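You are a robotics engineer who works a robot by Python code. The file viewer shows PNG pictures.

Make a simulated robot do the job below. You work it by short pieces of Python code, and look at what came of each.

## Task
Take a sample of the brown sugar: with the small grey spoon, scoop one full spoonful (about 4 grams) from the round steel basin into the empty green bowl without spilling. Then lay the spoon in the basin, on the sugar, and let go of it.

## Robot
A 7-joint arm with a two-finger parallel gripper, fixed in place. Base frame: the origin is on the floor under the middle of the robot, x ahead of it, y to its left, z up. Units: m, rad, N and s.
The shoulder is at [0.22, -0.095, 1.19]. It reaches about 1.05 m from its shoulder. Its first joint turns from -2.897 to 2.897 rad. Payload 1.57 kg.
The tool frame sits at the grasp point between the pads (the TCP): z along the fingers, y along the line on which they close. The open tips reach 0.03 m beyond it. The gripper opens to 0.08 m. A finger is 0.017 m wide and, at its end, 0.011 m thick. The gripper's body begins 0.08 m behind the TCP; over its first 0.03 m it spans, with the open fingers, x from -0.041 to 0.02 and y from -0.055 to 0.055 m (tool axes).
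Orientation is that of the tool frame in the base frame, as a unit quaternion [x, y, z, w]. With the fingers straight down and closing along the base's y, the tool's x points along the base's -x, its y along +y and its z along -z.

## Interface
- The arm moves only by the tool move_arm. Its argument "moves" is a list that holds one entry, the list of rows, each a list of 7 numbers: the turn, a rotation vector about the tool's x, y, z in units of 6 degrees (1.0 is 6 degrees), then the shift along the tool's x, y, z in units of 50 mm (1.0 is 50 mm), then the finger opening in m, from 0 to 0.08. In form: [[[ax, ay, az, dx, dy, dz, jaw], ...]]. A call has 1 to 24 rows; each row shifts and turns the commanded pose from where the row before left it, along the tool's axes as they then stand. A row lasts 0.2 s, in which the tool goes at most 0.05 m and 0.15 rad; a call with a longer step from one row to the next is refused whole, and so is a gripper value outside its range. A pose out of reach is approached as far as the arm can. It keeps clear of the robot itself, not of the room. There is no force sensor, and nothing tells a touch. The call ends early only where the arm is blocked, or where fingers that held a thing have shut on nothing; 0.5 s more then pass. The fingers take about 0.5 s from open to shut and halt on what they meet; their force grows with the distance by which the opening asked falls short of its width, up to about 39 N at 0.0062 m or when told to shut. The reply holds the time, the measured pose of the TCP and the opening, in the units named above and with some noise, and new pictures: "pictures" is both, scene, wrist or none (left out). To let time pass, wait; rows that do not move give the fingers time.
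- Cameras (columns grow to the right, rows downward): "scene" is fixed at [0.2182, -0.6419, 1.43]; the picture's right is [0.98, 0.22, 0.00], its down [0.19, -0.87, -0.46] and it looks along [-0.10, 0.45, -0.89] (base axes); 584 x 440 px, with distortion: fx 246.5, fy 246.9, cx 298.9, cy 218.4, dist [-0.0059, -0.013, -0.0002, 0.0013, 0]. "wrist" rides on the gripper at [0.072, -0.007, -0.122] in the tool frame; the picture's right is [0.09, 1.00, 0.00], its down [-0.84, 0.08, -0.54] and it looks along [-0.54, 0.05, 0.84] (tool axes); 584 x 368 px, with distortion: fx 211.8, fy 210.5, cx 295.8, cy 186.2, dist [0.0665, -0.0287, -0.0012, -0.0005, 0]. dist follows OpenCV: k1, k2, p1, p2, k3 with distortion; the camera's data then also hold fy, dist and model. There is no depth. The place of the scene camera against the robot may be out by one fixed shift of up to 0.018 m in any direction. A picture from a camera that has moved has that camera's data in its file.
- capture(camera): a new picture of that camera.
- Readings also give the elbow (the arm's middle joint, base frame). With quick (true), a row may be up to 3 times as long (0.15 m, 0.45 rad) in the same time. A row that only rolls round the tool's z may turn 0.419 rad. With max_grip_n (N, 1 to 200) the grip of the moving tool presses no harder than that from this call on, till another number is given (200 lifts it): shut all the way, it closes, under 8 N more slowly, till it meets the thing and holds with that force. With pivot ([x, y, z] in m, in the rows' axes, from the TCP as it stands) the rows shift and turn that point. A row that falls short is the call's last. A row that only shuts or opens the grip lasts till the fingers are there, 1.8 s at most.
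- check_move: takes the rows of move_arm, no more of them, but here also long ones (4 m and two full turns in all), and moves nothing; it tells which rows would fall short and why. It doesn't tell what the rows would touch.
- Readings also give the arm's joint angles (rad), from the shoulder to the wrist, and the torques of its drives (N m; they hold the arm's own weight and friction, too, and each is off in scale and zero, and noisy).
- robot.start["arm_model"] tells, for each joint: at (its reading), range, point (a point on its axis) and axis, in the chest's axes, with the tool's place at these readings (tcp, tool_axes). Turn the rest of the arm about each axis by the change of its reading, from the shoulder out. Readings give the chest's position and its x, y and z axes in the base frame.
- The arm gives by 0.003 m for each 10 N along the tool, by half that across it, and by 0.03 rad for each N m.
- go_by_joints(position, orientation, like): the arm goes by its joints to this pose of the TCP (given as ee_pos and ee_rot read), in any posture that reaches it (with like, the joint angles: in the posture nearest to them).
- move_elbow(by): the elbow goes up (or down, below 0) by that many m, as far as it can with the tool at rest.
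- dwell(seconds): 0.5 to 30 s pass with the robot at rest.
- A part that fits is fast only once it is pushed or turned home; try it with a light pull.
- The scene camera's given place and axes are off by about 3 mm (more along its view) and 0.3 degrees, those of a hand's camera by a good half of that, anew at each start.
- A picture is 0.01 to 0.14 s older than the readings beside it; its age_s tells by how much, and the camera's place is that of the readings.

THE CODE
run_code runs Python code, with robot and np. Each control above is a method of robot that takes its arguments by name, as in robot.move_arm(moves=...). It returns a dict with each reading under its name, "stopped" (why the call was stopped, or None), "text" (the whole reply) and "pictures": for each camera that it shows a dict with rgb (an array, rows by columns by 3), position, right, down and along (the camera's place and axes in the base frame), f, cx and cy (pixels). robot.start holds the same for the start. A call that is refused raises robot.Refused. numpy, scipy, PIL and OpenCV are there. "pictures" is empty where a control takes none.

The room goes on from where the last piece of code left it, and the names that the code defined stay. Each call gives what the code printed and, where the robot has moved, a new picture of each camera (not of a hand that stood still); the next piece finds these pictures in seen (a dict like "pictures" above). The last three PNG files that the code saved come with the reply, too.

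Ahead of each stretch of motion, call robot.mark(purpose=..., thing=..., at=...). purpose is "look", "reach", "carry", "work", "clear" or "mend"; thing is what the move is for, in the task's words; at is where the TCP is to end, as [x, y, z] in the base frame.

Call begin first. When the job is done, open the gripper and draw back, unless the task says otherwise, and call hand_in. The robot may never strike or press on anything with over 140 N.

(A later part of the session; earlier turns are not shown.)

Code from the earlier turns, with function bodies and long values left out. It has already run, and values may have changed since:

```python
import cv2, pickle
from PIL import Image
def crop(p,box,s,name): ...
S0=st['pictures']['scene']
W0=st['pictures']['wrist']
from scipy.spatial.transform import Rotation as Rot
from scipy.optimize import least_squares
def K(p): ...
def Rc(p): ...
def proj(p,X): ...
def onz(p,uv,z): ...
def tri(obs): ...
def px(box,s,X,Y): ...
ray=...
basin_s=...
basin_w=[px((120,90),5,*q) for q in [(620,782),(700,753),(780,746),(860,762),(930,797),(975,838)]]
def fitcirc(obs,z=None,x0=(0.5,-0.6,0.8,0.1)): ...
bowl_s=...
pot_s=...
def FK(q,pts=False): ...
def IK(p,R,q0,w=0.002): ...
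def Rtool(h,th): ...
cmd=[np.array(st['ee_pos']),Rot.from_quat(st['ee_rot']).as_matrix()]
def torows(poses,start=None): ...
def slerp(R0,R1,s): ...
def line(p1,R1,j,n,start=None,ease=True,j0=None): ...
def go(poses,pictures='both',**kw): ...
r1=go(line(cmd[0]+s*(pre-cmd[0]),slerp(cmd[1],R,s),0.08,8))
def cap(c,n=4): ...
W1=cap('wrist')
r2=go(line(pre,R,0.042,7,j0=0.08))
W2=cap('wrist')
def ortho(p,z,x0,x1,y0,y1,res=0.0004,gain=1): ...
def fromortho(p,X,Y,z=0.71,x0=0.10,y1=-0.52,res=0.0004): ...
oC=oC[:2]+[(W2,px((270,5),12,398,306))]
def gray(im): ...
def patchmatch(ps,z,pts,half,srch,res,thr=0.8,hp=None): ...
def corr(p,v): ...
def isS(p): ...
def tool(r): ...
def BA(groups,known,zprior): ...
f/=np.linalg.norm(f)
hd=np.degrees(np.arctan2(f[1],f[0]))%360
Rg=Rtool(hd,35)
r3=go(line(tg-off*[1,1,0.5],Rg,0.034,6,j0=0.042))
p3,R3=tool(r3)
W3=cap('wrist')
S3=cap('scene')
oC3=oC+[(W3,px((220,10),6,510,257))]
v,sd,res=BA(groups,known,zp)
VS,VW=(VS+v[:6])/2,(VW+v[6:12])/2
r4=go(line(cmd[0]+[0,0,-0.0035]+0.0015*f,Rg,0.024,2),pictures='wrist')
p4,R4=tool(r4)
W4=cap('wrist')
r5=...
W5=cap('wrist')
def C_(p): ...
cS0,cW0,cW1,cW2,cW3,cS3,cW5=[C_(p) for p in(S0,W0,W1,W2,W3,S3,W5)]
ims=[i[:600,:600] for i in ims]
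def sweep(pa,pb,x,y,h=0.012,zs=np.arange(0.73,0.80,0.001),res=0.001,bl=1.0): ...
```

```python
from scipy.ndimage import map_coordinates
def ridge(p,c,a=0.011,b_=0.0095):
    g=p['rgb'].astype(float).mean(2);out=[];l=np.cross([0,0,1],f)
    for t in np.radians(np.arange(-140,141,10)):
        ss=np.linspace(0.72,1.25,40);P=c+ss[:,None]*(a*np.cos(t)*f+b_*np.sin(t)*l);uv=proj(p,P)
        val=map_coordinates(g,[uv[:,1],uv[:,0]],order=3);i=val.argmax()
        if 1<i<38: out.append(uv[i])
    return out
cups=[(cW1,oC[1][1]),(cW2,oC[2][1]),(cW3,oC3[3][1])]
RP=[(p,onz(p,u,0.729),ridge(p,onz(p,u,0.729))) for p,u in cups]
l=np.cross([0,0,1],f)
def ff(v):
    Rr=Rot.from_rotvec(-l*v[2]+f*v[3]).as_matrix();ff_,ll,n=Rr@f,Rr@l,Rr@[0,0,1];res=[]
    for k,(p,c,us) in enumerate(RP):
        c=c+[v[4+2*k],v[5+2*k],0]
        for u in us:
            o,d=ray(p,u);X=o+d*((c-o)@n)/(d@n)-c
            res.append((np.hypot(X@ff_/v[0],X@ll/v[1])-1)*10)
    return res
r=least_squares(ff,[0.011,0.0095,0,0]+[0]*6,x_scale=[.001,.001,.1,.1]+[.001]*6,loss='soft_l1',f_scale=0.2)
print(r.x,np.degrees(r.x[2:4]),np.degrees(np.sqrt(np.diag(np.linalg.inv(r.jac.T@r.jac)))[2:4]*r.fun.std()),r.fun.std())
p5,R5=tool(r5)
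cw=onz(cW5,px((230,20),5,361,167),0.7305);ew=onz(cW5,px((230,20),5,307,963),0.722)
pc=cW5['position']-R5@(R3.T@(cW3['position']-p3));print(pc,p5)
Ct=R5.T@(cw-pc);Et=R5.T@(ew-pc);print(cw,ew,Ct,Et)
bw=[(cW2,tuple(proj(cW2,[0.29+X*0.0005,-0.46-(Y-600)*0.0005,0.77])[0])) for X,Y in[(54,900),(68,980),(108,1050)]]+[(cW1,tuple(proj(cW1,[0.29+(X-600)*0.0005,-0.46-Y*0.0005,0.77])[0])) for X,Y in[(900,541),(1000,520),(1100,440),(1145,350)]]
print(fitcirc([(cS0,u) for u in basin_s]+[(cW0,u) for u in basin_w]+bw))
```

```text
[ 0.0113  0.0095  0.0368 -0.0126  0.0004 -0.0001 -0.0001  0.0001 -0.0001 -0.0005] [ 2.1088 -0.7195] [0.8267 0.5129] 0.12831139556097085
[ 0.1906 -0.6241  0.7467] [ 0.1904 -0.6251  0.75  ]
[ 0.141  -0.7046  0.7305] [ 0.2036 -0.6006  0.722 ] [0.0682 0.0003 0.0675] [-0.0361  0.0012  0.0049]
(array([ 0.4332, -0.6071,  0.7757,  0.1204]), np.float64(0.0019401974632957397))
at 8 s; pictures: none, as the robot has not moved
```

```python
for W,r_ in((W1,r1),(W2,r2),(W3,r3),(W4,r4),(W5,r5)):
    p_,R_=tool(r_);print(R_.T@(W['position']-p_))
p5=np.array([0.1908,-0.6245,0.7490]);Ct=R5.T@(cw-p5);Et=R5.T@(ew-p5);print(Ct,Et)
TH=32
def sp(c,h,pitch,roll=0):
    R=Rtool(h,TH-pitch);ft=np.array([np.cos(np.radians(TH)),0,np.sin(np.radians(TH))])
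    R=R@Rot.from_rotvec(ft*np.radians(roll)).as_matrix()
    return (np.array(c,float)-R@Ct,R,0.0)
def tip(c,h,ang,d):
    R=Rtool(h,TH);d=np.radians(d);ax=np.cross([0,0,1],[np.cos(d),np.sin(d),0])
    R=Rot.from_rotvec(ax*np.radians(ang)).as_matrix()@R
    return (np.array(c,float)-R@Ct,R,0.0)
def simulate(keys,q,start=None):
    s=start or cmd
    for k in keys:
        for p_,R_,_ in line(k[0],k[1],0,6,start=s): q,e=IK(p_,R_,q)
        s=k[:2];P=FK(q,True)[2];print(q.round(2),round(e,4),'tcp',k[0].round(3),'wr',P[5].round(2),'el',P[3].round(2),'cam',(k[0]+k[1]@[.072,-.007,-.122]).round(3))
    return q
for h,d in((238,205),(260,210),(285,215)):
    print(h)
    simulate([sp([0.36,-0.62,0.82],238,0),sp([0.44,-0.59,0.76],(238+h)/2,40),sp([0.42,-0.63,0.80],(238+h)/2,0),sp([0.62,-0.56,0.89],h,0),sp([0.78,-0.49,0.87],h,0),tip([0.78,-0.49,0.82],h,55,d),tip([0.78,-0.49,0.80],h,110,d)],r5['joint angles'])
```

```text
[ 0.0724 -0.0068 -0.1202]
[ 0.0709 -0.0072 -0.1209]
[ 0.0725 -0.0064 -0.1232]
[ 0.0727 -0.0066 -0.1232]
[ 0.0699 -0.006  -0.121 ]
[0.0667 0.0007 0.0692] [-0.0376  0.0016  0.0066]
238
[ 0.41  1.07 -0.6   2.17  0.33 -0.13 -1.98] 0.0 tcp [ 0.41  -0.541  0.843] wr [ 0.47 -0.44  1.03] el [ 0.57 -0.27  1.37] cam [ 0.418 -0.542  0.985]
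[ 1.15  0.93  0.05  1.9   0.1   0.45 -2.45] 0.0 tcp [ 0.47  -0.543  0.838] wr [ 0.45 -0.57  1.06] el [ 0.37 -0.44  1.42] cam [ 0.43  -0.621  0.949]
[ 0.32  1.15 -0.63  2.02  0.35  0.03 -1.98] 0.0 tcp [ 0.47  -0.551  0.823] wr [ 0.53 -0.45  1.01] el [ 0.6  -0.25  1.34] cam [ 0.478 -0.552  0.965]
[-0.07  1.14 -0.84  1.73  0.19  0.66 -1.91] 0.0 tcp [ 0.67  -0.481  0.913] wr [ 0.73 -0.38  1.1 ] el [ 0.63 -0.1   1.35] cam [ 0.678 -0.482  1.055]
[-0.12  1.33 -0.86  1.24  0.07  1.11 -1.8 ] 0.0 tcp [ 0.83  -0.411  0.893] wr [ 0.89 -0.31  1.08] el [ 0.65 -0.07  1.27] cam [ 0.838 -0.412  1.035]
[ 0.96  0.96  0.45  1.85  0.49 -0.11 -2.09] 0.0 tcp [ 0.782 -0.434  0.898] wr [ 0.67 -0.42  1.09] el [ 0.45 -0.39  1.41] cam [ 0.682 -0.484  0.985]
[ 1.94  2.04  1.24  1.82 -0.25  0.16 -2.5 ] 0.0 tcp [ 0.715 -0.465  0.866] wr [ 0.49 -0.5   0.89] el [ 0.12 -0.46  0.98] cam [ 0.593 -0.526  0.824]
260
[ 0.41  1.07 -0.6   2.17  0.33 -0.13 -1.98] 0.0 tcp [ 0.41  -0.541  0.843] wr [ 0.47 -0.44  1.03] el [ 0.57 -0.27  1.37] cam [ 0.418 -0.542  0.985]
[ 1.17  0.93  0.07  1.91 -0.    0.46 -2.56] 0.0 tcp [ 0.461 -0.538  0.838] wr [ 0.45 -0.57  1.06] el [ 0.37 -0.44  1.42] cam [ 0.436 -0.622  0.949]
[ 0.41  1.09 -0.54  2.13  0.4  -0.22 -2.13] 0.0 tcp [ 0.454 -0.543  0.823] wr [ 0.5  -0.43  1.01] el [ 0.58 -0.27  1.36] cam [ 0.462 -0.542  0.965]
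[-0.05  1.01 -0.75  2.    0.33  0.2  -2.19] 0.0 tcp [ 0.637 -0.468  0.913] wr [ 0.66 -0.35  1.1 ] el [ 0.6 -0.1  1.4] cam [ 0.644 -0.466  1.055]
[-0.23  1.22 -0.84  1.58  0.25  0.64 -2.07] 0.0 tcp [ 0.797 -0.398  0.893] wr [ 0.82 -0.28  1.08] el [ 0.63 -0.03  1.31] cam [ 0.804 -0.396  1.035]
[ 1.08  1.01  0.52  1.99  0.06 -0.4  -1.95] 0.0 tcp [ 0.758 -0.421  0.883] wr [ 0.61 -0.4   1.06] el [ 0.42 -0.43  1.39] cam [ 0.662 -0.478  0.97 ]
[ 1.78  1.79  0.92  1.82 -1.59 -0.61 -0.86] 0.0 tcp [ 0.708 -0.45   0.849] wr [ 0.48 -0.47  0.86] el [ 0.16 -0.51  1.07] cam [ 0.591 -0.519  0.808]
285
[ 0.41  1.07 -0.6   2.17  0.33 -0.13 -1.98] 0.0 tcp [ 0.41  -0.541  0.843] wr [ 0.47 -0.44  1.03] el [ 0.57 -0.27  1.37] cam [ 0.418 -0.542  0.985]
[ 1.2   0.93  0.1   1.92 -0.12  0.47 -2.68] 0.0 tcp [ 0.449 -0.534  0.838] wr [ 0.44 -0.57  1.06] el [ 0.36 -0.44  1.42] cam [ 0.443 -0.623  0.949]
[ 0.58  1.04 -0.41  2.23  0.4  -0.49 -2.3 ] 0.0 tcp [ 0.434 -0.538  0.823] wr [ 0.45 -0.42  1.01] el [ 0.54 -0.32  1.38] cam [ 0.442 -0.535  0.965]
[ 0.25  0.82 -0.46  2.22  0.31 -0.3  -2.5 ] 0.0 tcp [ 0.597 -0.47   0.913] wr [ 0.57 -0.35  1.1 ] el [ 0.55 -0.2   1.46] cam [ 0.602 -0.464  1.055]
[-0.12  1.03 -0.64  1.88  0.42  0.1  -2.46] 0.0 tcp [ 0.757 -0.4    0.893] wr [ 0.73 -0.28  1.08] el [ 0.61 -0.07  1.39] cam [ 0.762 -0.394  1.035]
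[ 1.15  1.1   0.47  2.06 -0.31 -0.69 -1.94] 0.0 tcp [ 0.729 -0.419  0.86 ] wr [ 0.56 -0.4   1.  ] el [ 0.4  -0.46  1.35] cam [ 0.638 -0.482  0.948]
[ 1.59  1.73  0.68  1.73 -1.3  -1.16 -1.03] 0.0 tcp [ 0.703 -0.437  0.823] wr [ 0.48 -0.46  0.8 ] el [ 0.24 -0.52  1.09] cam [ 0.591 -0.514  0.781]
at 8 s; pictures: none, as the robot has not moved
```

```python
from scipy.interpolate import CubicSpline, PchipInterpolator
def smooth(s): return s*s*(3-2*s)
def bez(P,s):
    P=[np.array(p,float) for p in P]
    while len(P)>1: P=[a+(b_-a)*s for a,b_ in zip(P,P[1:])]
    return P[0]
end=sp([0.375,-0.625,0.825],hd,0);n=12
ps=[]
for i in range(1,n+1):
    s=0.35*i/n+0.65*smooth(i/n)
    ps.append((bez([cmd[0],cmd[0]+[0,0,0.1],end[0]+[-0.13,-0.05,0.015],end[0]],s),slerp(cmd[1],end[1],smooth(s)),0.0))
print(np.linalg.norm(np.array(torows(ps))[0,:,3:6],axis=1))
robot.mark(purpose='carry',thing='small grey spoon',at=[float(x) for x in end[0]])
r6=go(ps,pictures='none')
W6=cap('wrist');S6=cap('scene');cW6=C_(W6);cS6=C_(S6)
crop(W6,(0,0,584,368),2.5,'a.png')
```

```text
[0.2432 0.3453 0.4063 0.4518 0.5072 0.5771 0.6455 0.6891 0.689  0.6339 0.52   0.3487]
time_s: 11.1
ee_pos: [0.4259, -0.5457, 0.849]
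ee_rot: [-0.469, 0.838, -0.133, -0.243]
finger_gap: 0.0139
joint angles: [0.377, 1.066, -0.625, 2.15, 0.286, -0.079, -1.958]
joint torques: [-0.6, -26.8, -6.79, -1.3, 0.04, -0.33, 0.16]
elbow: [0.5804, -0.2573, 1.3691]
joints allow a turn about the tool's z of: [6.109, -3.491]
chest position: [0.2207, -0.0024, 1.1894]
chest axes: [[1.0, 0.0, -0.001], [0.0, 1.0, 0.0013], [0.001, -0.0013, 1.0]]
stopped None err [0.0014 0.0003 0.0006] [-0.      0.0059  0.0009]
at 11 s; pictures: scene, wrist, a.png
```

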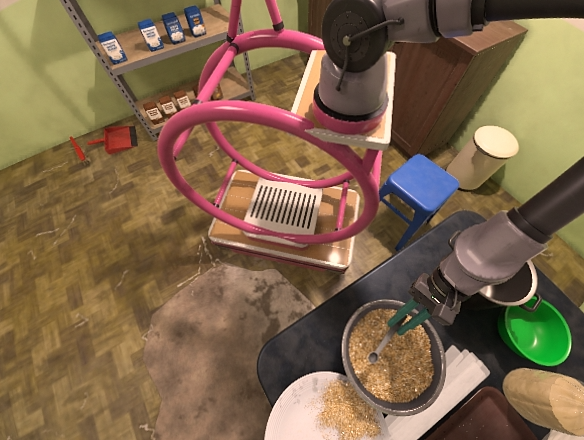

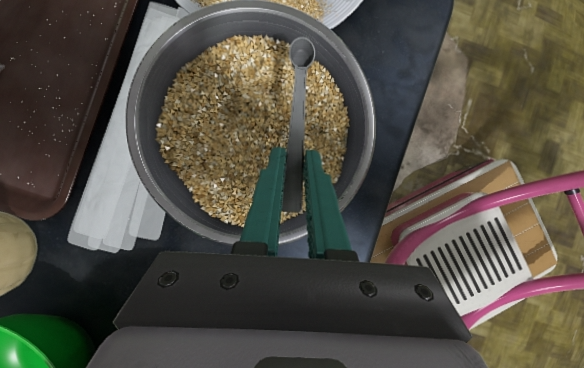

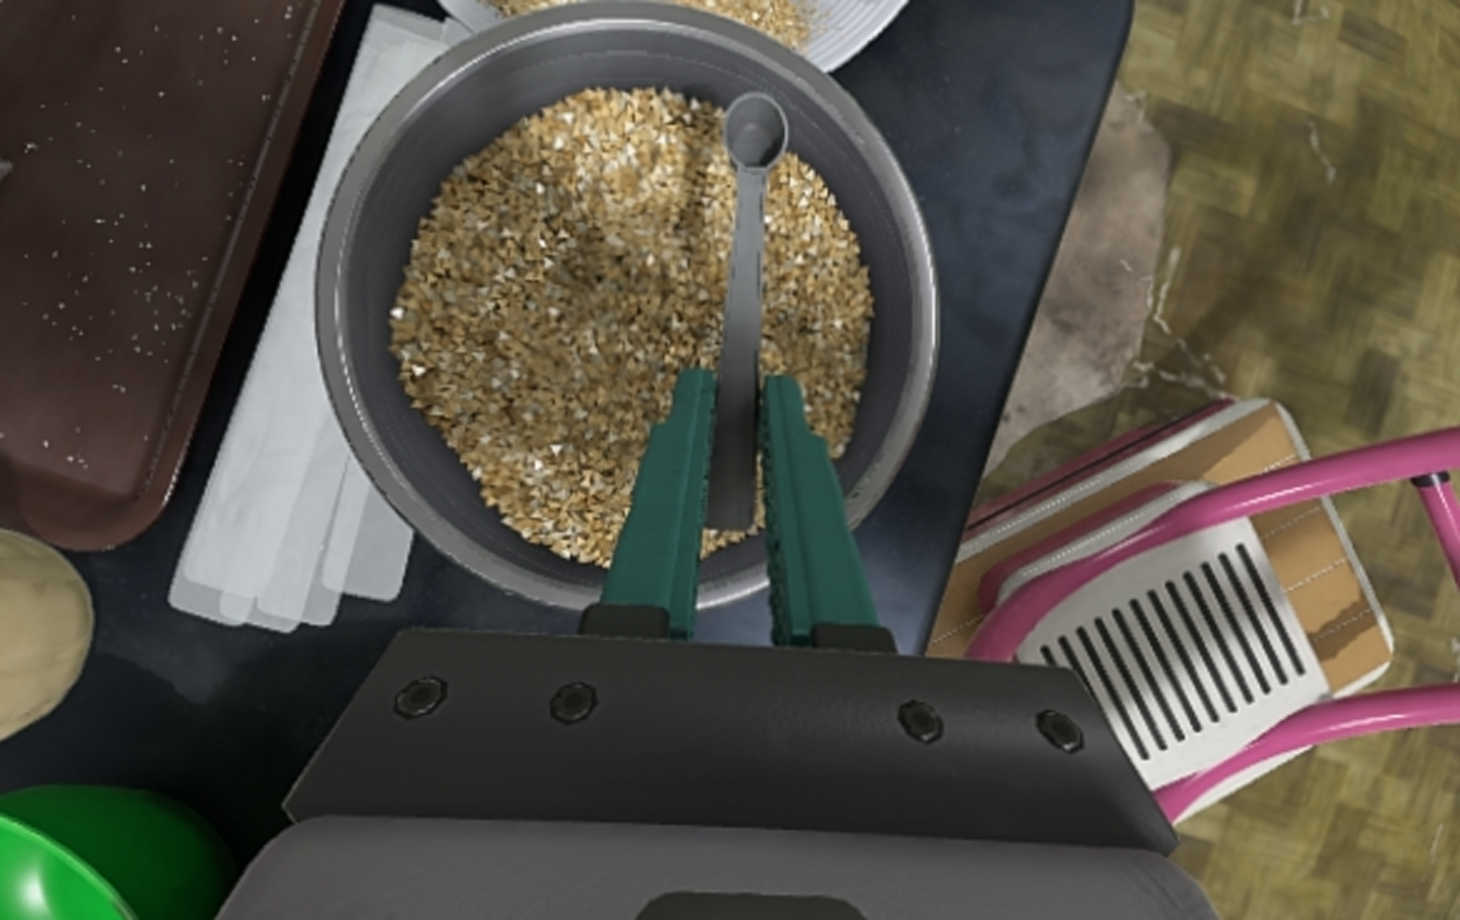

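```python
def hmap(pairs,x0=0.33,x1=0.54,y0=-0.71,y1=-0.50,zs=np.arange(0.725,0.785,0.001),res=0.001,bl=1.5,win=8):
    vol=[]
    for z in zs:
        tot=0
        for pa,pb in pairs:
            a,b_=[gray(ortho(p,z,x0,x1,y0,y1,res)) for p in(pa,pb)]
            a,b_=[cv2.GaussianBlur(g,(0,0),bl)-cv2.GaussianBlur(g,(0,0),bl*3) for g in(a,b_)]
            Gs=lambda g:cv2.GaussianBlur(g,(0,0),win)
            tot=tot+Gs(a*b_)/np.sqrt(Gs(a*a)*Gs(b_*b_)+1e-12)
        vol.append(tot/len(pairs))
    vol=np.array(vol);return zs[vol.argmax(0)],vol.max(0)
def show(H,Q,thr,step=15,x0=0.33,y1=-0.5):
    print('       '+' '.join('%4d'%(x0*1000+i) for i in range(0,H.shape[1],step)))
    for j in range(0,H.shape[0],step): print('%6d '%(y1*1000-j)+' '.join('%4d'%round(H[j,i]*1000) if Q[j,i]>thr else '   .' for i in range(0,H.shape[1],step)))
H,Q=hmap([(cW6,cS3)]);show(H,Q,0.4)
H2,Q2=hmap([(cW6,cW2)]);show(H2,Q2,0.4)
rimW=[px((0,0),2.5,*q) for q in[(315,300),(360,143),(470,35),(620,0),(780,43),(890,160),(940,310),(900,470),(810,565),(540,603),(420,535),(345,425)]]
print('basin',fitcirc([(cS0,u) for u in basin_s]+[(cW0,u) for u in basin_w]+bw+[(cW6,u) for u in rimW]))
gb=[px((0,0),2.5,*q) for q in[(3,815),(50,838),(100,876),(133,915)]]
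print('bowl',fitcirc([(cS0,u) for u in bowl_s]+[(cW6,u) for u in gb],x0=(0.78,-0.48,0.78,0.08)))
crop(S6,(350,290,440,380),10,'a.png')
p6,R6=tool(r6);print(proj(cS6,p6+R6@Ct),proj(cW6,p6+R6@Ct))
crop(S0,(420,200,584,440),5,'b.png')
```

```text
330  345  360  375  390  405  420  435  450  465  480  495  510  525  540
  -500  783  778  777  776  774    .  725  765  760  732    .    .  785  778    .
  -515  779  778  776  773  774    .    .  758  753    .    .    .  785  785  775
  -530  780  779  779  757  761    .    .    .    .    .    .  775  785  785  785
  -545  780  781  756  759  761    .    .    .    .    .  773  775  774  785  785
  -560  781  754  756  760  760  762    .    .    .  774  772  771  772  785  785
  -575  757  757  759  758  755    .    .    .    .  774  771  770  767  765  784
  -590  757  758  759  759  756  757    .  769  774  776  773  768  765  762  764
  -605  759  759  759  759    .  766  770  771    .  772  769  765  761  758  778
  -620  759  759  758  758  760  768  770    .    .    .  766  763  762  761  785
  -635  760  759    .  759  761    .    .  725    .    .  763  763  766  765  750
  -650    .    .    .    .  763    .    .  757  755  761  763  764  764  761  768
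  -665    .    .  779    .  763  764  761  757  757  761  763  763  759  760  770
  -680    .    .  760  760  762  763  762  758  758  760  761  761  758  772  772
  -695    .    .  758  759  760  761  760  759  758  759  758  756  775  774  738
        330  345  360  375  390  405  420  435  450  465  480  495  510  525  540
  -500    .    .    .    .    .    .    .    .    .    .    .    .    .    .    .
  -515    .    .    .    .    .    .    .    .    .    .    .    .    .    .    .
  -530    .    .    .    .    .    .    .    .    .    .    .    .    .    .    .
  -545    .    .    .    .    .    .    .    .    .    .    .    .    .    .    .
  -560    .    .    .    .    .    .    .    .    .    .    .    .    .    .    .
  -575    .    .    .    .    .    .    .    .    .    .    .    .    .    .    .
  -590    .    .    .    .    .    .    .    .    .    .    .    .    .    .    .
  -605  764    .  758  757    .    .    .    .    .    .    .    .    .  765  765
  -620  742  764    .    .    .    .    .    .    .    .    .    .    .    .  764
  -635  750  749    .    .    .    .    .    .    .    .    .    .    .    .  765
  -650  748    .    .    .    .    .    .  754    .    .    .    .    .    .  785
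  -665  784    .    .  759    .    .  753    .    .    .    .    .    .    .  762
  -680    .    .  759  759    .    .    .    .    .    .    .    .    .  779  778
  -695  732    .  758  759    .    .    .    .    .    .    .    .  783  781  779
basin (array([ 0.4323, -0.6071,  0.7766,  0.1203]), np.float64(0.002521655803132364))
bowl (array([ 0.7723, -0.484 ,  0.7893,  0.0816]), np.float64(0.002897822789992066))
[[373.3883 355.723 ]] [[301.972  55.9  ]]
at 11 s; pictures: a.png, b.png
```

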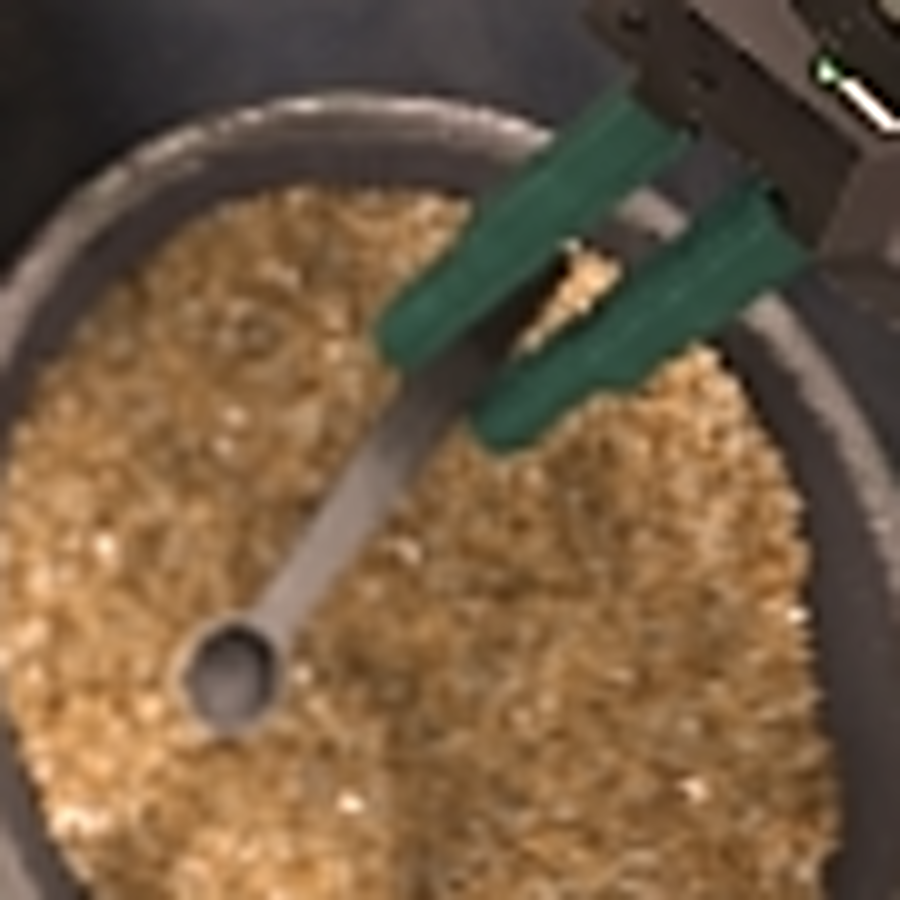

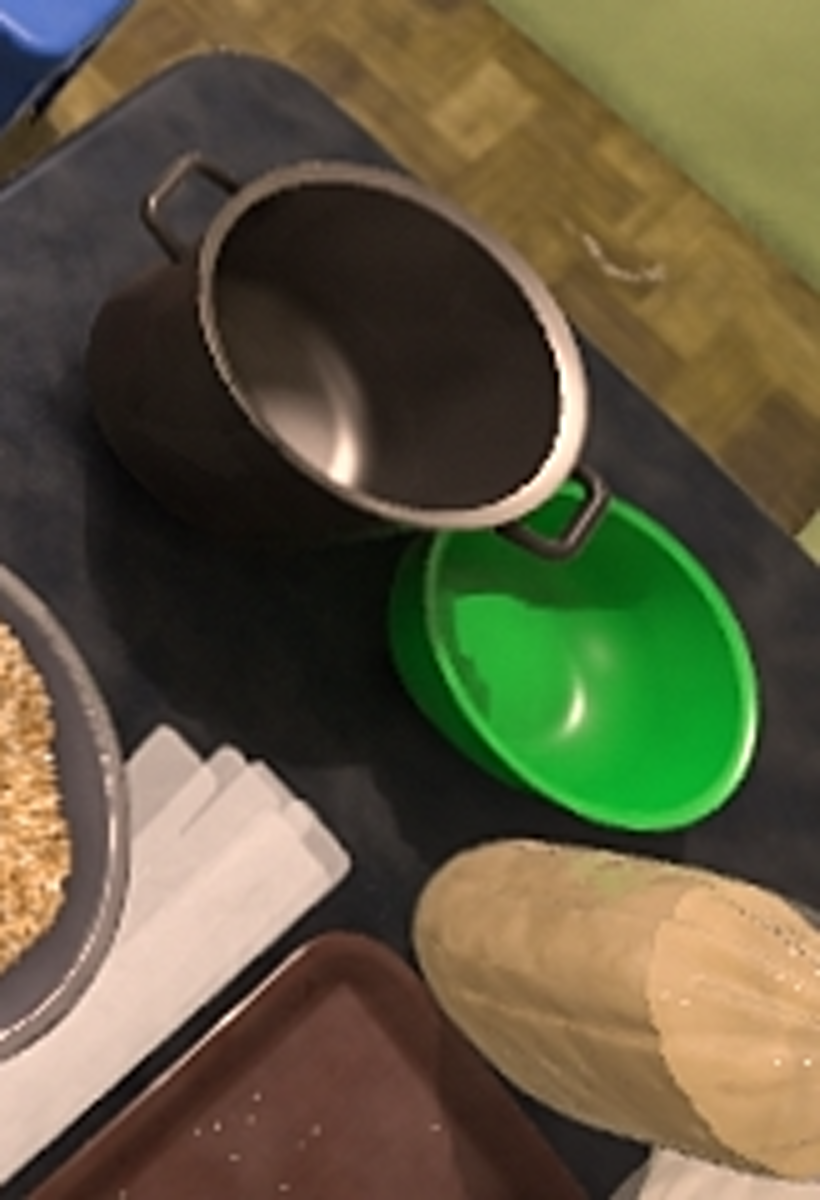

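```python
bb=(420,200)
print('potbase',fitcirc([(cS0,px(bb,5,*q)) for q in[(130,280),(95,320),(86,380),(110,450),(170,510),(220,532)]],0.722,x0=(0.65,-0.37,0.72,0.08)))
for z in(0.84,0.85,0.86,0.87): print(z,fitcirc([(cS0,u) for u in pot_s],z)[0],onz(cS0,px(bb,5,565,560),z-0.012),onz(cS0,px(bb,5,610,495),z-0.012))
print('bagbase',fitcirc([(cS0,px(bb,5,*q)) for q in[(490,842),(440,865),(414,920),(425,980),(470,1040)]],0.722,x0=(0.76,-0.63,0.72,0.04)))
for z in(0.82,0.84,0.86): print('bagtop',fitcirc([(cS0,px(bb,5,*q)) for q in[(700,880),(660,920),(648,980),(670,1070),(730,1150),(790,1178),(780,900)]],z,x0=(0.76,-0.63,z,0.04)))
for h0,h1 in((235,200),(235,190),(245,205)):
    print(h0,h1)
    simulate([sp([0.47,-0.56,0.79],hd,42),sp([0.435,-0.615,0.81],hd,0),sp([0.62,-0.56,0.89],h0,0),sp([0.78,-0.50,0.87],h0,0),sp([0.78,-0.5,0.83],(h0+h1)/2-8,30),sp([0.78,-0.5,0.81],h1,60),sp([0.78,-0.5,0.81],h1,90),sp([0.78,-0.5,0.81],h1,115)],r6['joint angles'])
```

```text
potbase (array([ 0.6431, -0.3713,  0.722 ,  0.0783]), np.float64(0.000787327016644343))
0.84 [ 0.6575 -0.3659  0.84    0.0921] [ 0.7336 -0.4568  0.828 ] [ 0.7614 -0.4209  0.828 ]
0.85 [ 0.65   -0.3706  0.85    0.0905] [ 0.725  -0.4598  0.838 ] [ 0.7524 -0.4246  0.838 ]
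0.86 [ 0.6425 -0.3752  0.86    0.0889] [ 0.7164 -0.4629  0.848 ] [ 0.7433 -0.4282  0.848 ]
0.87 [ 0.635  -0.3799  0.87    0.0874] [ 0.7078 -0.466   0.858 ] [ 0.7342 -0.4319  0.858 ]
bagbase (array([ 0.7685, -0.6244,  0.722 ,  0.0487]), np.float64(0.0015095557055903666))
bagtop (array([ 0.8047, -0.6368,  0.82  ,  0.0558]), np.float64(0.0031124457894010707))
bagtop (array([ 0.7853, -0.6369,  0.84  ,  0.054 ]), np.float64(0.003010301205106501))
bagtop (array([ 0.766 , -0.6371,  0.86  ,  0.0522]), np.float64(0.002908157065741268))
235 200
[ 1.1   0.86  0.06  1.94  0.13  0.5  -2.45] 0.0 tcp [ 0.499 -0.515  0.87 ] wr [ 0.48 -0.55  1.09] el [ 0.38 -0.41  1.44] cam [ 0.456 -0.597  0.977]
[ 0.26  1.13 -0.65  2.04  0.33  0.06 -1.95] 0.0 tcp [ 0.485 -0.536  0.833] wr [ 0.55 -0.43  1.02] el [ 0.61 -0.23  1.34] cam [ 0.492 -0.537  0.975]
[-0.05  1.15 -0.84  1.7   0.16  0.72 -1.87] 0.0 tcp [ 0.674 -0.484  0.913] wr [ 0.74 -0.39  1.1 ] el [ 0.63 -0.1   1.34] cam [ 0.682 -0.485  1.055]
[-0.08  1.35 -0.85  1.17  0.04  1.18 -1.78] 0.0 tcp [ 0.834 -0.424  0.893] wr [ 0.9  -0.33  1.08] el [ 0.65 -0.09  1.26] cam [ 0.842 -0.425  1.035]
[ 0.2   1.22 -0.66  1.16  0.4   1.17 -1.76] 0.0 tcp [ 0.84  -0.467  0.897] wr [ 0.85 -0.46  1.12] el [ 0.63 -0.2   1.31] cam [ 0.785 -0.506  1.021]
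[ 0.52  1.04 -0.32  1.5   0.98  0.86 -2.21] 0.0 tcp [ 0.805 -0.492  0.902] wr [ 0.71 -0.53  1.1 ] el [ 0.55 -0.3   1.38] cam [ 0.694 -0.54   0.976]
[ 0.93  1.08 -0.    1.63  1.28  1.11 -2.94] 0.0 tcp [ 0.758 -0.509  0.903] wr [ 0.58 -0.57  1.02] el [ 0.46 -0.42  1.36] cam [ 0.628 -0.564  0.907]
[ 1.53  1.47  0.7   1.54  0.85  0.98 -3.  ] 0.0 tcp [ 0.723 -0.521  0.885] wr [ 0.51 -0.6   0.91] el [ 0.26 -0.53  1.2 ] cam [ 0.604 -0.572  0.828]
235 190
[ 1.1   0.86  0.06  1.94  0.13  0.5  -2.45] 0.0 tcp [ 0.499 -0.515  0.87 ] wr [ 0.48 -0.55  1.09] el [ 0.38 -0.41  1.44] cam [ 0.456 -0.597  0.977]
[ 0.26  1.13 -0.65  2.04  0.33  0.06 -1.95] 0.0 tcp [ 0.485 -0.536  0.833] wr [ 0.55 -0.43  1.02] el [ 0.61 -0.23  1.34] cam [ 0.492 -0.537  0.975]
[-0.05  1.15 -0.84  1.7   0.16  0.72 -1.87] 0.0 tcp [ 0.674 -0.484  0.913] wr [ 0.74 -0.39  1.1 ] el [ 0.63 -0.1   1.34] cam [ 0.682 -0.485  1.055]
[-0.08  1.35 -0.85  1.17  0.04  1.18 -1.78] 0.0 tcp [ 0.834 -0.424  0.893] wr [ 0.9  -0.33  1.08] el [ 0.65 -0.09  1.26] cam [ 0.842 -0.425  1.035]
[ 0.21  1.24 -0.69  1.13  0.41  1.2  -1.69] 0.0 tcp [ 0.843 -0.472  0.897] wr [ 0.85 -0.47  1.12] el [ 0.63 -0.21  1.3 ] cam [ 0.784 -0.506  1.021]
[ 0.48  1.03 -0.36  1.54  1.11  0.78 -2.11] 0.0 tcp [ 0.806 -0.496  0.902] wr [ 0.7  -0.51  1.1 ] el [ 0.56 -0.29  1.38] cam [ 0.688 -0.524  0.976]
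[ 1.2   1.1   0.4   1.75  1.49  0.68 -3.  ] 0.0004 tcp [ 0.757 -0.505  0.903] wr [ 0.57 -0.54  1.02] el [ 0.38 -0.47  1.35] cam [ 0.619 -0.536  0.907]
[ 1.76  1.68  1.    1.7   0.91  0.51 -3.  ] 0.0 tcp [ 0.72  -0.511  0.885] wr [ 0.5  -0.55  0.91] el [ 0.17 -0.52  1.12] cam [ 0.594 -0.541  0.828]
245 205
[ 1.1   0.86  0.06  1.94  0.13  0.5  -2.45] 0.0 tcp [ 0.499 -0.515  0.87 ] wr [ 0.48 -0.55  1.09] el [ 0.38 -0.41  1.44] cam [ 0.456 -0.597  0.977]
[ 0.26  1.13 -0.65  2.04  0.33  0.06 -1.95] 0.0 tcp [ 0.485 -0.536  0.833] wr [ 0.55 -0.43  1.02] el [ 0.61 -0.23  1.34] cam [ 0.492 -0.537  0.975]
[-0.07  1.09 -0.8   1.82  0.19  0.51 -1.95] 0.0 tcp [ 0.66  -0.476  0.913] wr [ 0.71 -0.37  1.1 ] el [ 0.62 -0.1   1.37] cam [ 0.668 -0.475  1.055]
[-0.14  1.28 -0.83  1.35  0.08  0.95 -1.86] 0.0 tcp [ 0.82  -0.416  0.893] wr [ 0.87 -0.31  1.08] el [ 0.64 -0.07  1.29] cam [ 0.828 -0.415  1.035]
[ 0.2   1.19 -0.62  1.21  0.38  1.12 -1.86] 0.0 tcp [ 0.836 -0.459  0.897] wr [ 0.84 -0.45  1.12] el [ 0.62 -0.2   1.32] cam [ 0.786 -0.505  1.021]
[ 0.55  1.04 -0.29  1.47  0.9   0.9  -2.25] 0.0 tcp [ 0.804 -0.489  0.902] wr [ 0.71 -0.53  1.1 ] el [ 0.55 -0.31  1.38] cam [ 0.698 -0.547  0.976]
[ 0.96  1.11  0.03  1.57  1.13  1.14 -2.89] 0.0 tcp [ 0.759 -0.51   0.903] wr [ 0.59 -0.59  1.02] el [ 0.46 -0.43  1.35] cam [ 0.634 -0.577  0.907]
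[ 1.43  1.43  0.57  1.45  0.8   1.18 -3.  ] 0.0 tcp [ 0.725 -0.526  0.885] wr [ 0.52 -0.62  0.91] el [ 0.3  -0.52  1.22] cam [ 0.611 -0.587  0.828]
at 11 s; pictures: none, as the robot has not moved
```

```python
ent=np.array([0.461,-0.574,0.772])
def sc(s,z,p): return sp(ent+s*f+[0,0,z],hd,p)
c0=np.array([0.375,-0.625,0.825]);c1=ent-0.024*f+[0,0,0.026];n=9;ps=[]
for i in range(1,n+1):
    s=0.4*i/n+0.6*smooth(i/n);ps.append(sp(bez([c0,c1+[0,0,0.025],c1],s),hd,42*s))
robot.mark(purpose='carry',thing='small grey spoon to the brown sugar in the steel basin',at=[float(x) for x in ps[-1][0]])
r7=go(ps,pictures='none')
W7=cap('wrist');S7=cap('scene');cW7=C_(W7);cS7=C_(S7)
crop(W7,(0,0,584,368),2.5,'a.png')
H,Q=hmap([(cW6,cW7)],bl=1.0,win=6);show(H,Q,0.45)
H,Q=hmap([(cS3,cW7)]);show(H,Q,0.4)
```

```text
time_s: 13.3
ee_pos: [0.501, -0.5087, 0.879]
ee_rot: [-0.486, 0.869, 0.043, 0.078]
finger_gap: 0.0139
joint angles: [1.08, 0.834, 0.047, 1.969, 0.155, 0.51, -2.463]
joint torques: [-0.87, -27.88, 0.44, -4.94, 0.21, 0.15, 0.1]
elbow: [0.3874, -0.4008, 1.4516]
joints allow a turn about the tool's z of: [6.283, -1.571]
chest position: [0.2206, -0.0028, 1.1894]
chest axes: [[1.0, 0.0, -0.0008], [0.0, 1.0, 0.0017], [0.0008, -0.0017, 1.0]]
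stopped None err [-0.0013 -0.0004  0.0012] [ 0.0028 -0.003   0.0017]
        330  345  360  375  390  405  420  435  450  465  480  495  510  525  540
  -500    .  768  773  774  776    .    .  757  757    .    .    .    .    .    .
  -515    .    .  774  754    .    .    .    .  757    .    .    .  774  764  746
  -530    .    .    .    .    .    .    .    .    .    .    .  763  761  766  755
  -545    .    .    .    .    .    .    .    .    .    .    .  764  762  760  782
  -560    .    .    .    .    .    .    .    .    .    .    .  762  760  785  785
  -575    .    .    .    .    .    .    .    .    .    .    .  761  757  757  776
  -590    .    .    .    .    .    .    .    .    .    .    .    .    .  752  751
  -605    .    .    .    .    .    .    .    .    .    .    .    .    .    .    .
  -620    .    .    .    .    .    .    .    .    .    .    .    .    .    .    .
  -635    .    .    .    .    .    .    .    .    .    .    .    .    .    .    .
  -650    .    .    .    .    .    .    .    .    .    .    .    .    .    .    .
  -665    .    .    .    .    .    .    .    .    .    .    .    .    .    .    .
  -680    .    .    .    .    .    .    .    .    .    .    .    .    .    .    .
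  -695    .    .    .    .    .    .    .    .    .    .    .    .    .    .    .
        330  345  360  375  390  405  420  435  450  465  480  495  510  525  540
  -500    .    .  775  775  775  752  751  747  747  785  775    .  730  785  782
  -515    .    .  775  776  757  758  752  747  757  785  784    .  756  785  785
  -530    .    .    .    .    .    .    .    .  759    .  782  785  785  785  785
  -545    .    .    .    .    .    .    .    .    .    .    .  777  775  785  785
  -560    .    .    .    .    .    .    .    .    .    .    .  769  771  785  785
  -575    .    .    .    .    .    .    .    .    .    .    .    .  765  773  782
  -590    .    .    .    .    .    .    .    .    .    .    .    .    .  765  785
  -605    .    .    .    .    .    .    .    .    .    .    .    .    .    .    .
  -620    .    .    .    .    .    .    .    .    .    .    .    .    .    .    .
  -635    .    .    .    .    .    .    .    .    .    .    .    .    .    .    .
  -650  780    .    .    .    .    .    .    .    .    .    .    .    .    .    .
  -665  737    .    .    .    .    .    .    .    .    .    .    .    .    .    .
  -680  735    .  755    .  743    .    .    .    .    .    .    .    .    .    .
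  -695    .    .  751  747  747  747    .  770    .    .    .    .    .    .    .
at 13 s; pictures: scene, wrist, a.png
```

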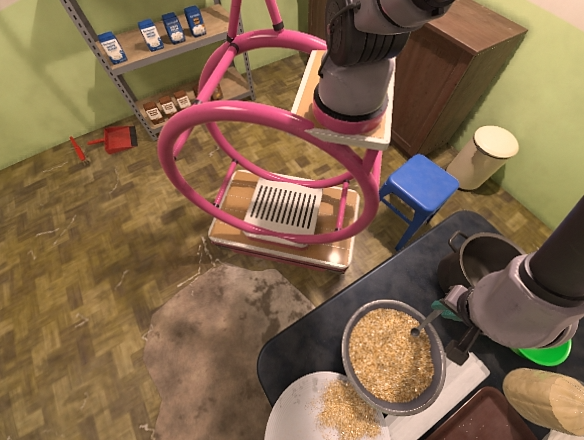

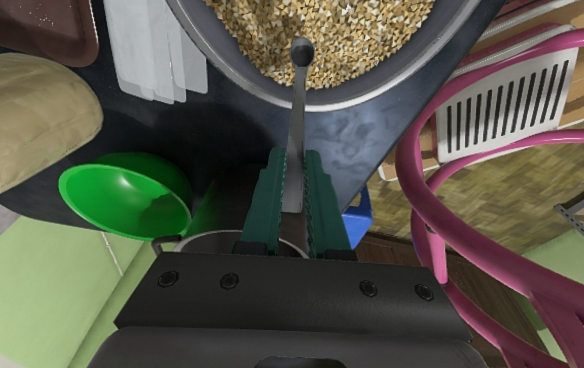

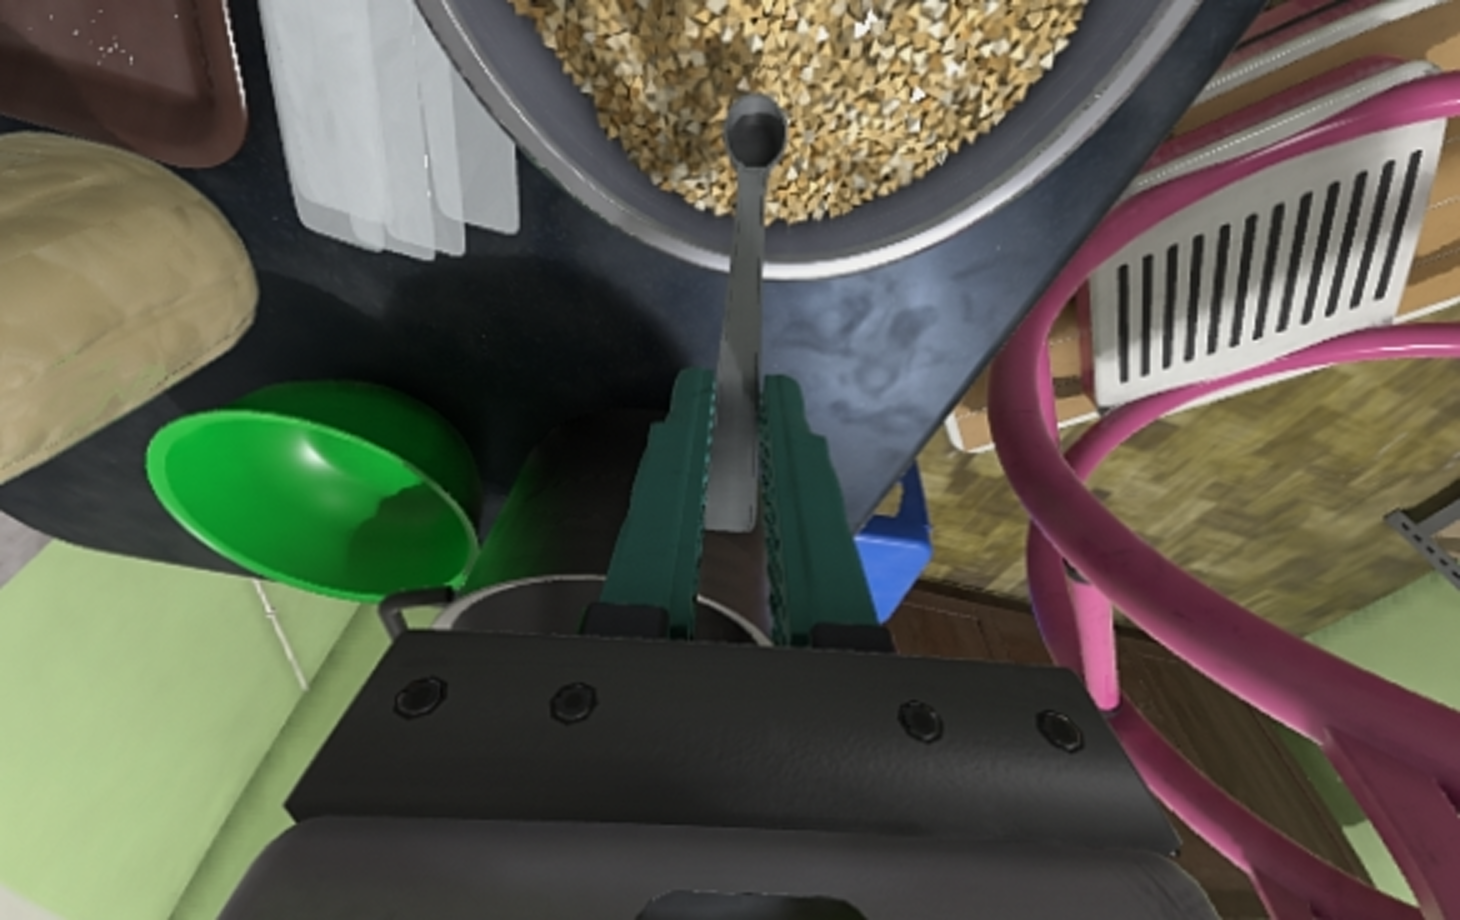

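```python
Bc=np.array([0.4325,-0.607])
def rimedges(p,z=0.776,r0=0.1205,w=0.005):
    g=np.log(p['rgb'].astype(float)+10);out=[]
    for t in np.radians(np.arange(0,360,4)):
        rr=np.arange(r0-w,r0+w,0.0002);P=np.c_[Bc[0]+rr*np.cos(t),Bc[1]+rr*np.sin(t),np.full(len(rr),z)]
        Y=(P-p['position'])@Rc(p)
        if (np.hypot(Y[:,0],Y[:,1])/Y[:,2]).max()>1.6: continue
        uv=proj(p,P)
        if uv.min()<1 or uv[:,0].max()>582 or uv[:,1].max()>(438 if isS(p) else 245): continue
        if not isS(p) and 238<uv[25,0]<350 and uv[25,1]>140: continue
        val=np.array([map_coordinates(g[...,c],[uv[:,1],uv[:,0]],order=3) for c in range(3)]).mean(0)
        d=np.abs(np.diff(val));i=d.argmax()
        if 2<i<len(d)-3 and np.ptp(val)>0.35: out.append((uv[i]+uv[i+1])/2)
    return out
RE=[(p,rimedges(p)) for p in(cS3,cW6,cW7,cW2)];print([len(e) for _,e in RE])
RD=[np.array([ray(p,u)[1] for u in e]) for p,e in RE]
tt=np.radians(np.arange(0,360,0.25))
def fr(v):
    circ=np.c_[v[0]+v[3]*np.cos(tt),v[1]+v[3]*np.sin(tt),np.full(len(tt),v[2])];res=[v[4:]/0.0012]
    for k,((p,_),D) in enumerate(zip(RE,RD)):
        o=p['position']+v[4+3*k:7+3*k];X=circ-o
        d2=(X*X).sum(1)[None]-(D@X.T)**2
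        res.append((np.sqrt(np.maximum(d2.min(1),1e-10))-0.004)/0.0007)
    return np.concatenate(res)
r=least_squares(fr,[*Bc,0.775,0.116]+[0]*12,x_scale=0.001,loss='soft_l1',diff_step=None);print(r.x,np.median(np.abs(r.fun)))
def sh(p,d): q=dict(p);q['position']=p['position']+d;return q
aS,a6,a7,a2=[sh(p,r.x[4+3*k:7+3*k]) for k,(p,_) in enumerate(RE)]
H,Q=hmap([(a6,a7)],bl=1.0,win=6);show(H[:100],Q,0.4)
H,Q=hmap([(aS,a6)]);show(H,Q,0.4)
gb7=[px((0,0),2.5,*q) for q in[(146,465),(170,422),(240,409),(330,428),(420,473),(470,520),(478,555),(350,599),(260,576),(185,528)]]
print('bowl',fitcirc([(cS0,u) for u in bowl_s]+[(a6,u) for u in gb]+[(a7,u) for u in gb7],x0=(0.78,-0.48,0.78,0.08)))
print('pot',fitcirc([(cS0,u) for u in pot_s]+[(a7,px((0,0),2.5,*q)) for q in[(445,607),(500,583),(580,574),(720,604),(765,635)]],x0=(0.65,-0.37,0.85,0.09)))
print('handle',tri([(cS0,px(bb,5,565,552)),(a7,px((0,0),2.5,388,604))]))
```

```text
[76, 62, 34, 12]
[ 0.432  -0.6079  0.7778  0.1165 -0.0007 -0.0007 -0.0005  0.     -0.0006  0.002   0.0004  0.0022 -0.0007  0.0002  0.0001  0.    ] 0.3947762190710261
        330  345  360  375  390  405  420  435  450  465  480  495  510  525  540
  -500    .  770  777  779  781    .    .  768  768    .    .    .    .    .    .
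  -515    .    .  778  782    .    .    .    .  768    .    .    .  785  775  755
  -530    .    .    .    .    .    .    .    .    .    .    .  773  773  783  772
  -545    .    .    .    .    .    .    .    .    .    .    .  776  774  785  779
  -560    .    .    .    .    .    .    .    .    .    .    .  773  772  771  785
  -575    .    .    .    .    .    .    .    .    .    .    .    .  770  769  778
  -590    .    .    .    .    .    .    .    .    .    .    .    .    .  765  784
        330  345  360  375  390  405  420  435  450  465  480  495  510  525  540
  -500  783  778  778  777  775    .  725  761  758  729    .    .  785  773    .
  -515  780  779  777  774  775    .    .  756  750    .    .    .  785  779  771
  -530  780  779  779  757  773    .    .    .    .    .    .  770  768  780  776
  -545  781  781  756  759    .    .    .    .    .    .    .  768  766  775  777
  -560  753  753  756  759  760  760    .    .    .  771  769  767  766  766  776
  -575  757  757  759  757  754    .    .    .    .  772  769  768  765  762  762
  -590  757  758  759  759  755  755  738  769  774  774  771  767  763  760  760
  -605  759  759  759  759    .  765  770  771    .  769  768  765  762  761  785
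  -620  759  759  758  759  760  767  769  768    .    .  765  763  763  764  785
  -635  760  759  756  759  761    .    .    .    .    .  764  762  767  767  767
  -650    .    .    .    .  763    .    .    .  755    .  764  765  767  767  777
  -665    .  780  781    .  764  765  761  758  759  763  763  765  765  779  779
  -680    .    .  760  761  763  764  763  759  759  762  763  763  762  780  780
  -695    .    .  759  761  761  762  762  760  760  761  762  760  780  745  743
bowl (array([ 0.7746, -0.4832,  0.7872,  0.0808]), np.float64(0.0042017311128585005))
pot (array([ 0.6458, -0.3726,  0.8548,  0.0899]), np.float64(0.0028231739887568524))
handle (array([ 0.7267, -0.4547,  0.8359]), [0.001065223661382381, 0.0010652236613822841])
at 13 s; pictures: none, as the robot has not moved
```

```python
keys=np.array([[0,-0.024,0.026,42],[3,0.002,0.001,42],[5.3,0.018,-0.014,40],[7.5,0.033,-0.020,33],[9.7,0.046,-0.018,24],[12,0.055,-0.009,15],[14.3,0.059,0.003,7],[16.7,0.060,0.018,2],[20,0.060,0.036,0]])
I=PchipInterpolator(keys[:,0],keys[:,1:])
ps=[sc(*I(i)) for i in range(1,21)]
print(robot.check_move(moves=torows(ps))['text'])
robot.mark(purpose='work',thing='scoop brown sugar from the steel basin with the spoon',at=[float(x) for x in ps[-1][0]])
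r8=go(ps,pictures='none')
W8=cap('wrist');S8=cap('scene');cW8=C_(W8);cS8=C_(S8)
crop(np.hstack([W7['rgb'][15:105,265:340],W8['rgb'][15:105,265:340]]),(0,0,150,90),9,'a.png')
crop(S8,(340,295,450,420),8,'b.png')
```

```text
every row is in reach
time_s: 17.5
ee_pos: [0.4785, -0.5454, 0.832]
ee_rot: [-0.468, 0.84, -0.134, -0.241]
finger_gap: 0.0139
joint angles: [0.293, 1.131, -0.641, 2.037, 0.328, 0.045, -1.962]
joint torques: [-0.96, -28.49, -7.99, -1.57, -0.13, -0.22, 0.05]
elbow: [0.6041, -0.2397, 1.3487]
joints allow a turn about the tool's z of: [6.109, -2.618]
chest position: [0.2208, -0.0023, 1.1894]
chest axes: [[1.0, 0.0, -0.001], [0.0, 1.0, 0.0013], [0.001, -0.0013, 1.0]]
stopped None err [-0.0005  0.0007  0.0006] [ 0.0002  0.0004 -0.0016]
at 18 s; pictures: scene, wrist, a.png, b.png
```

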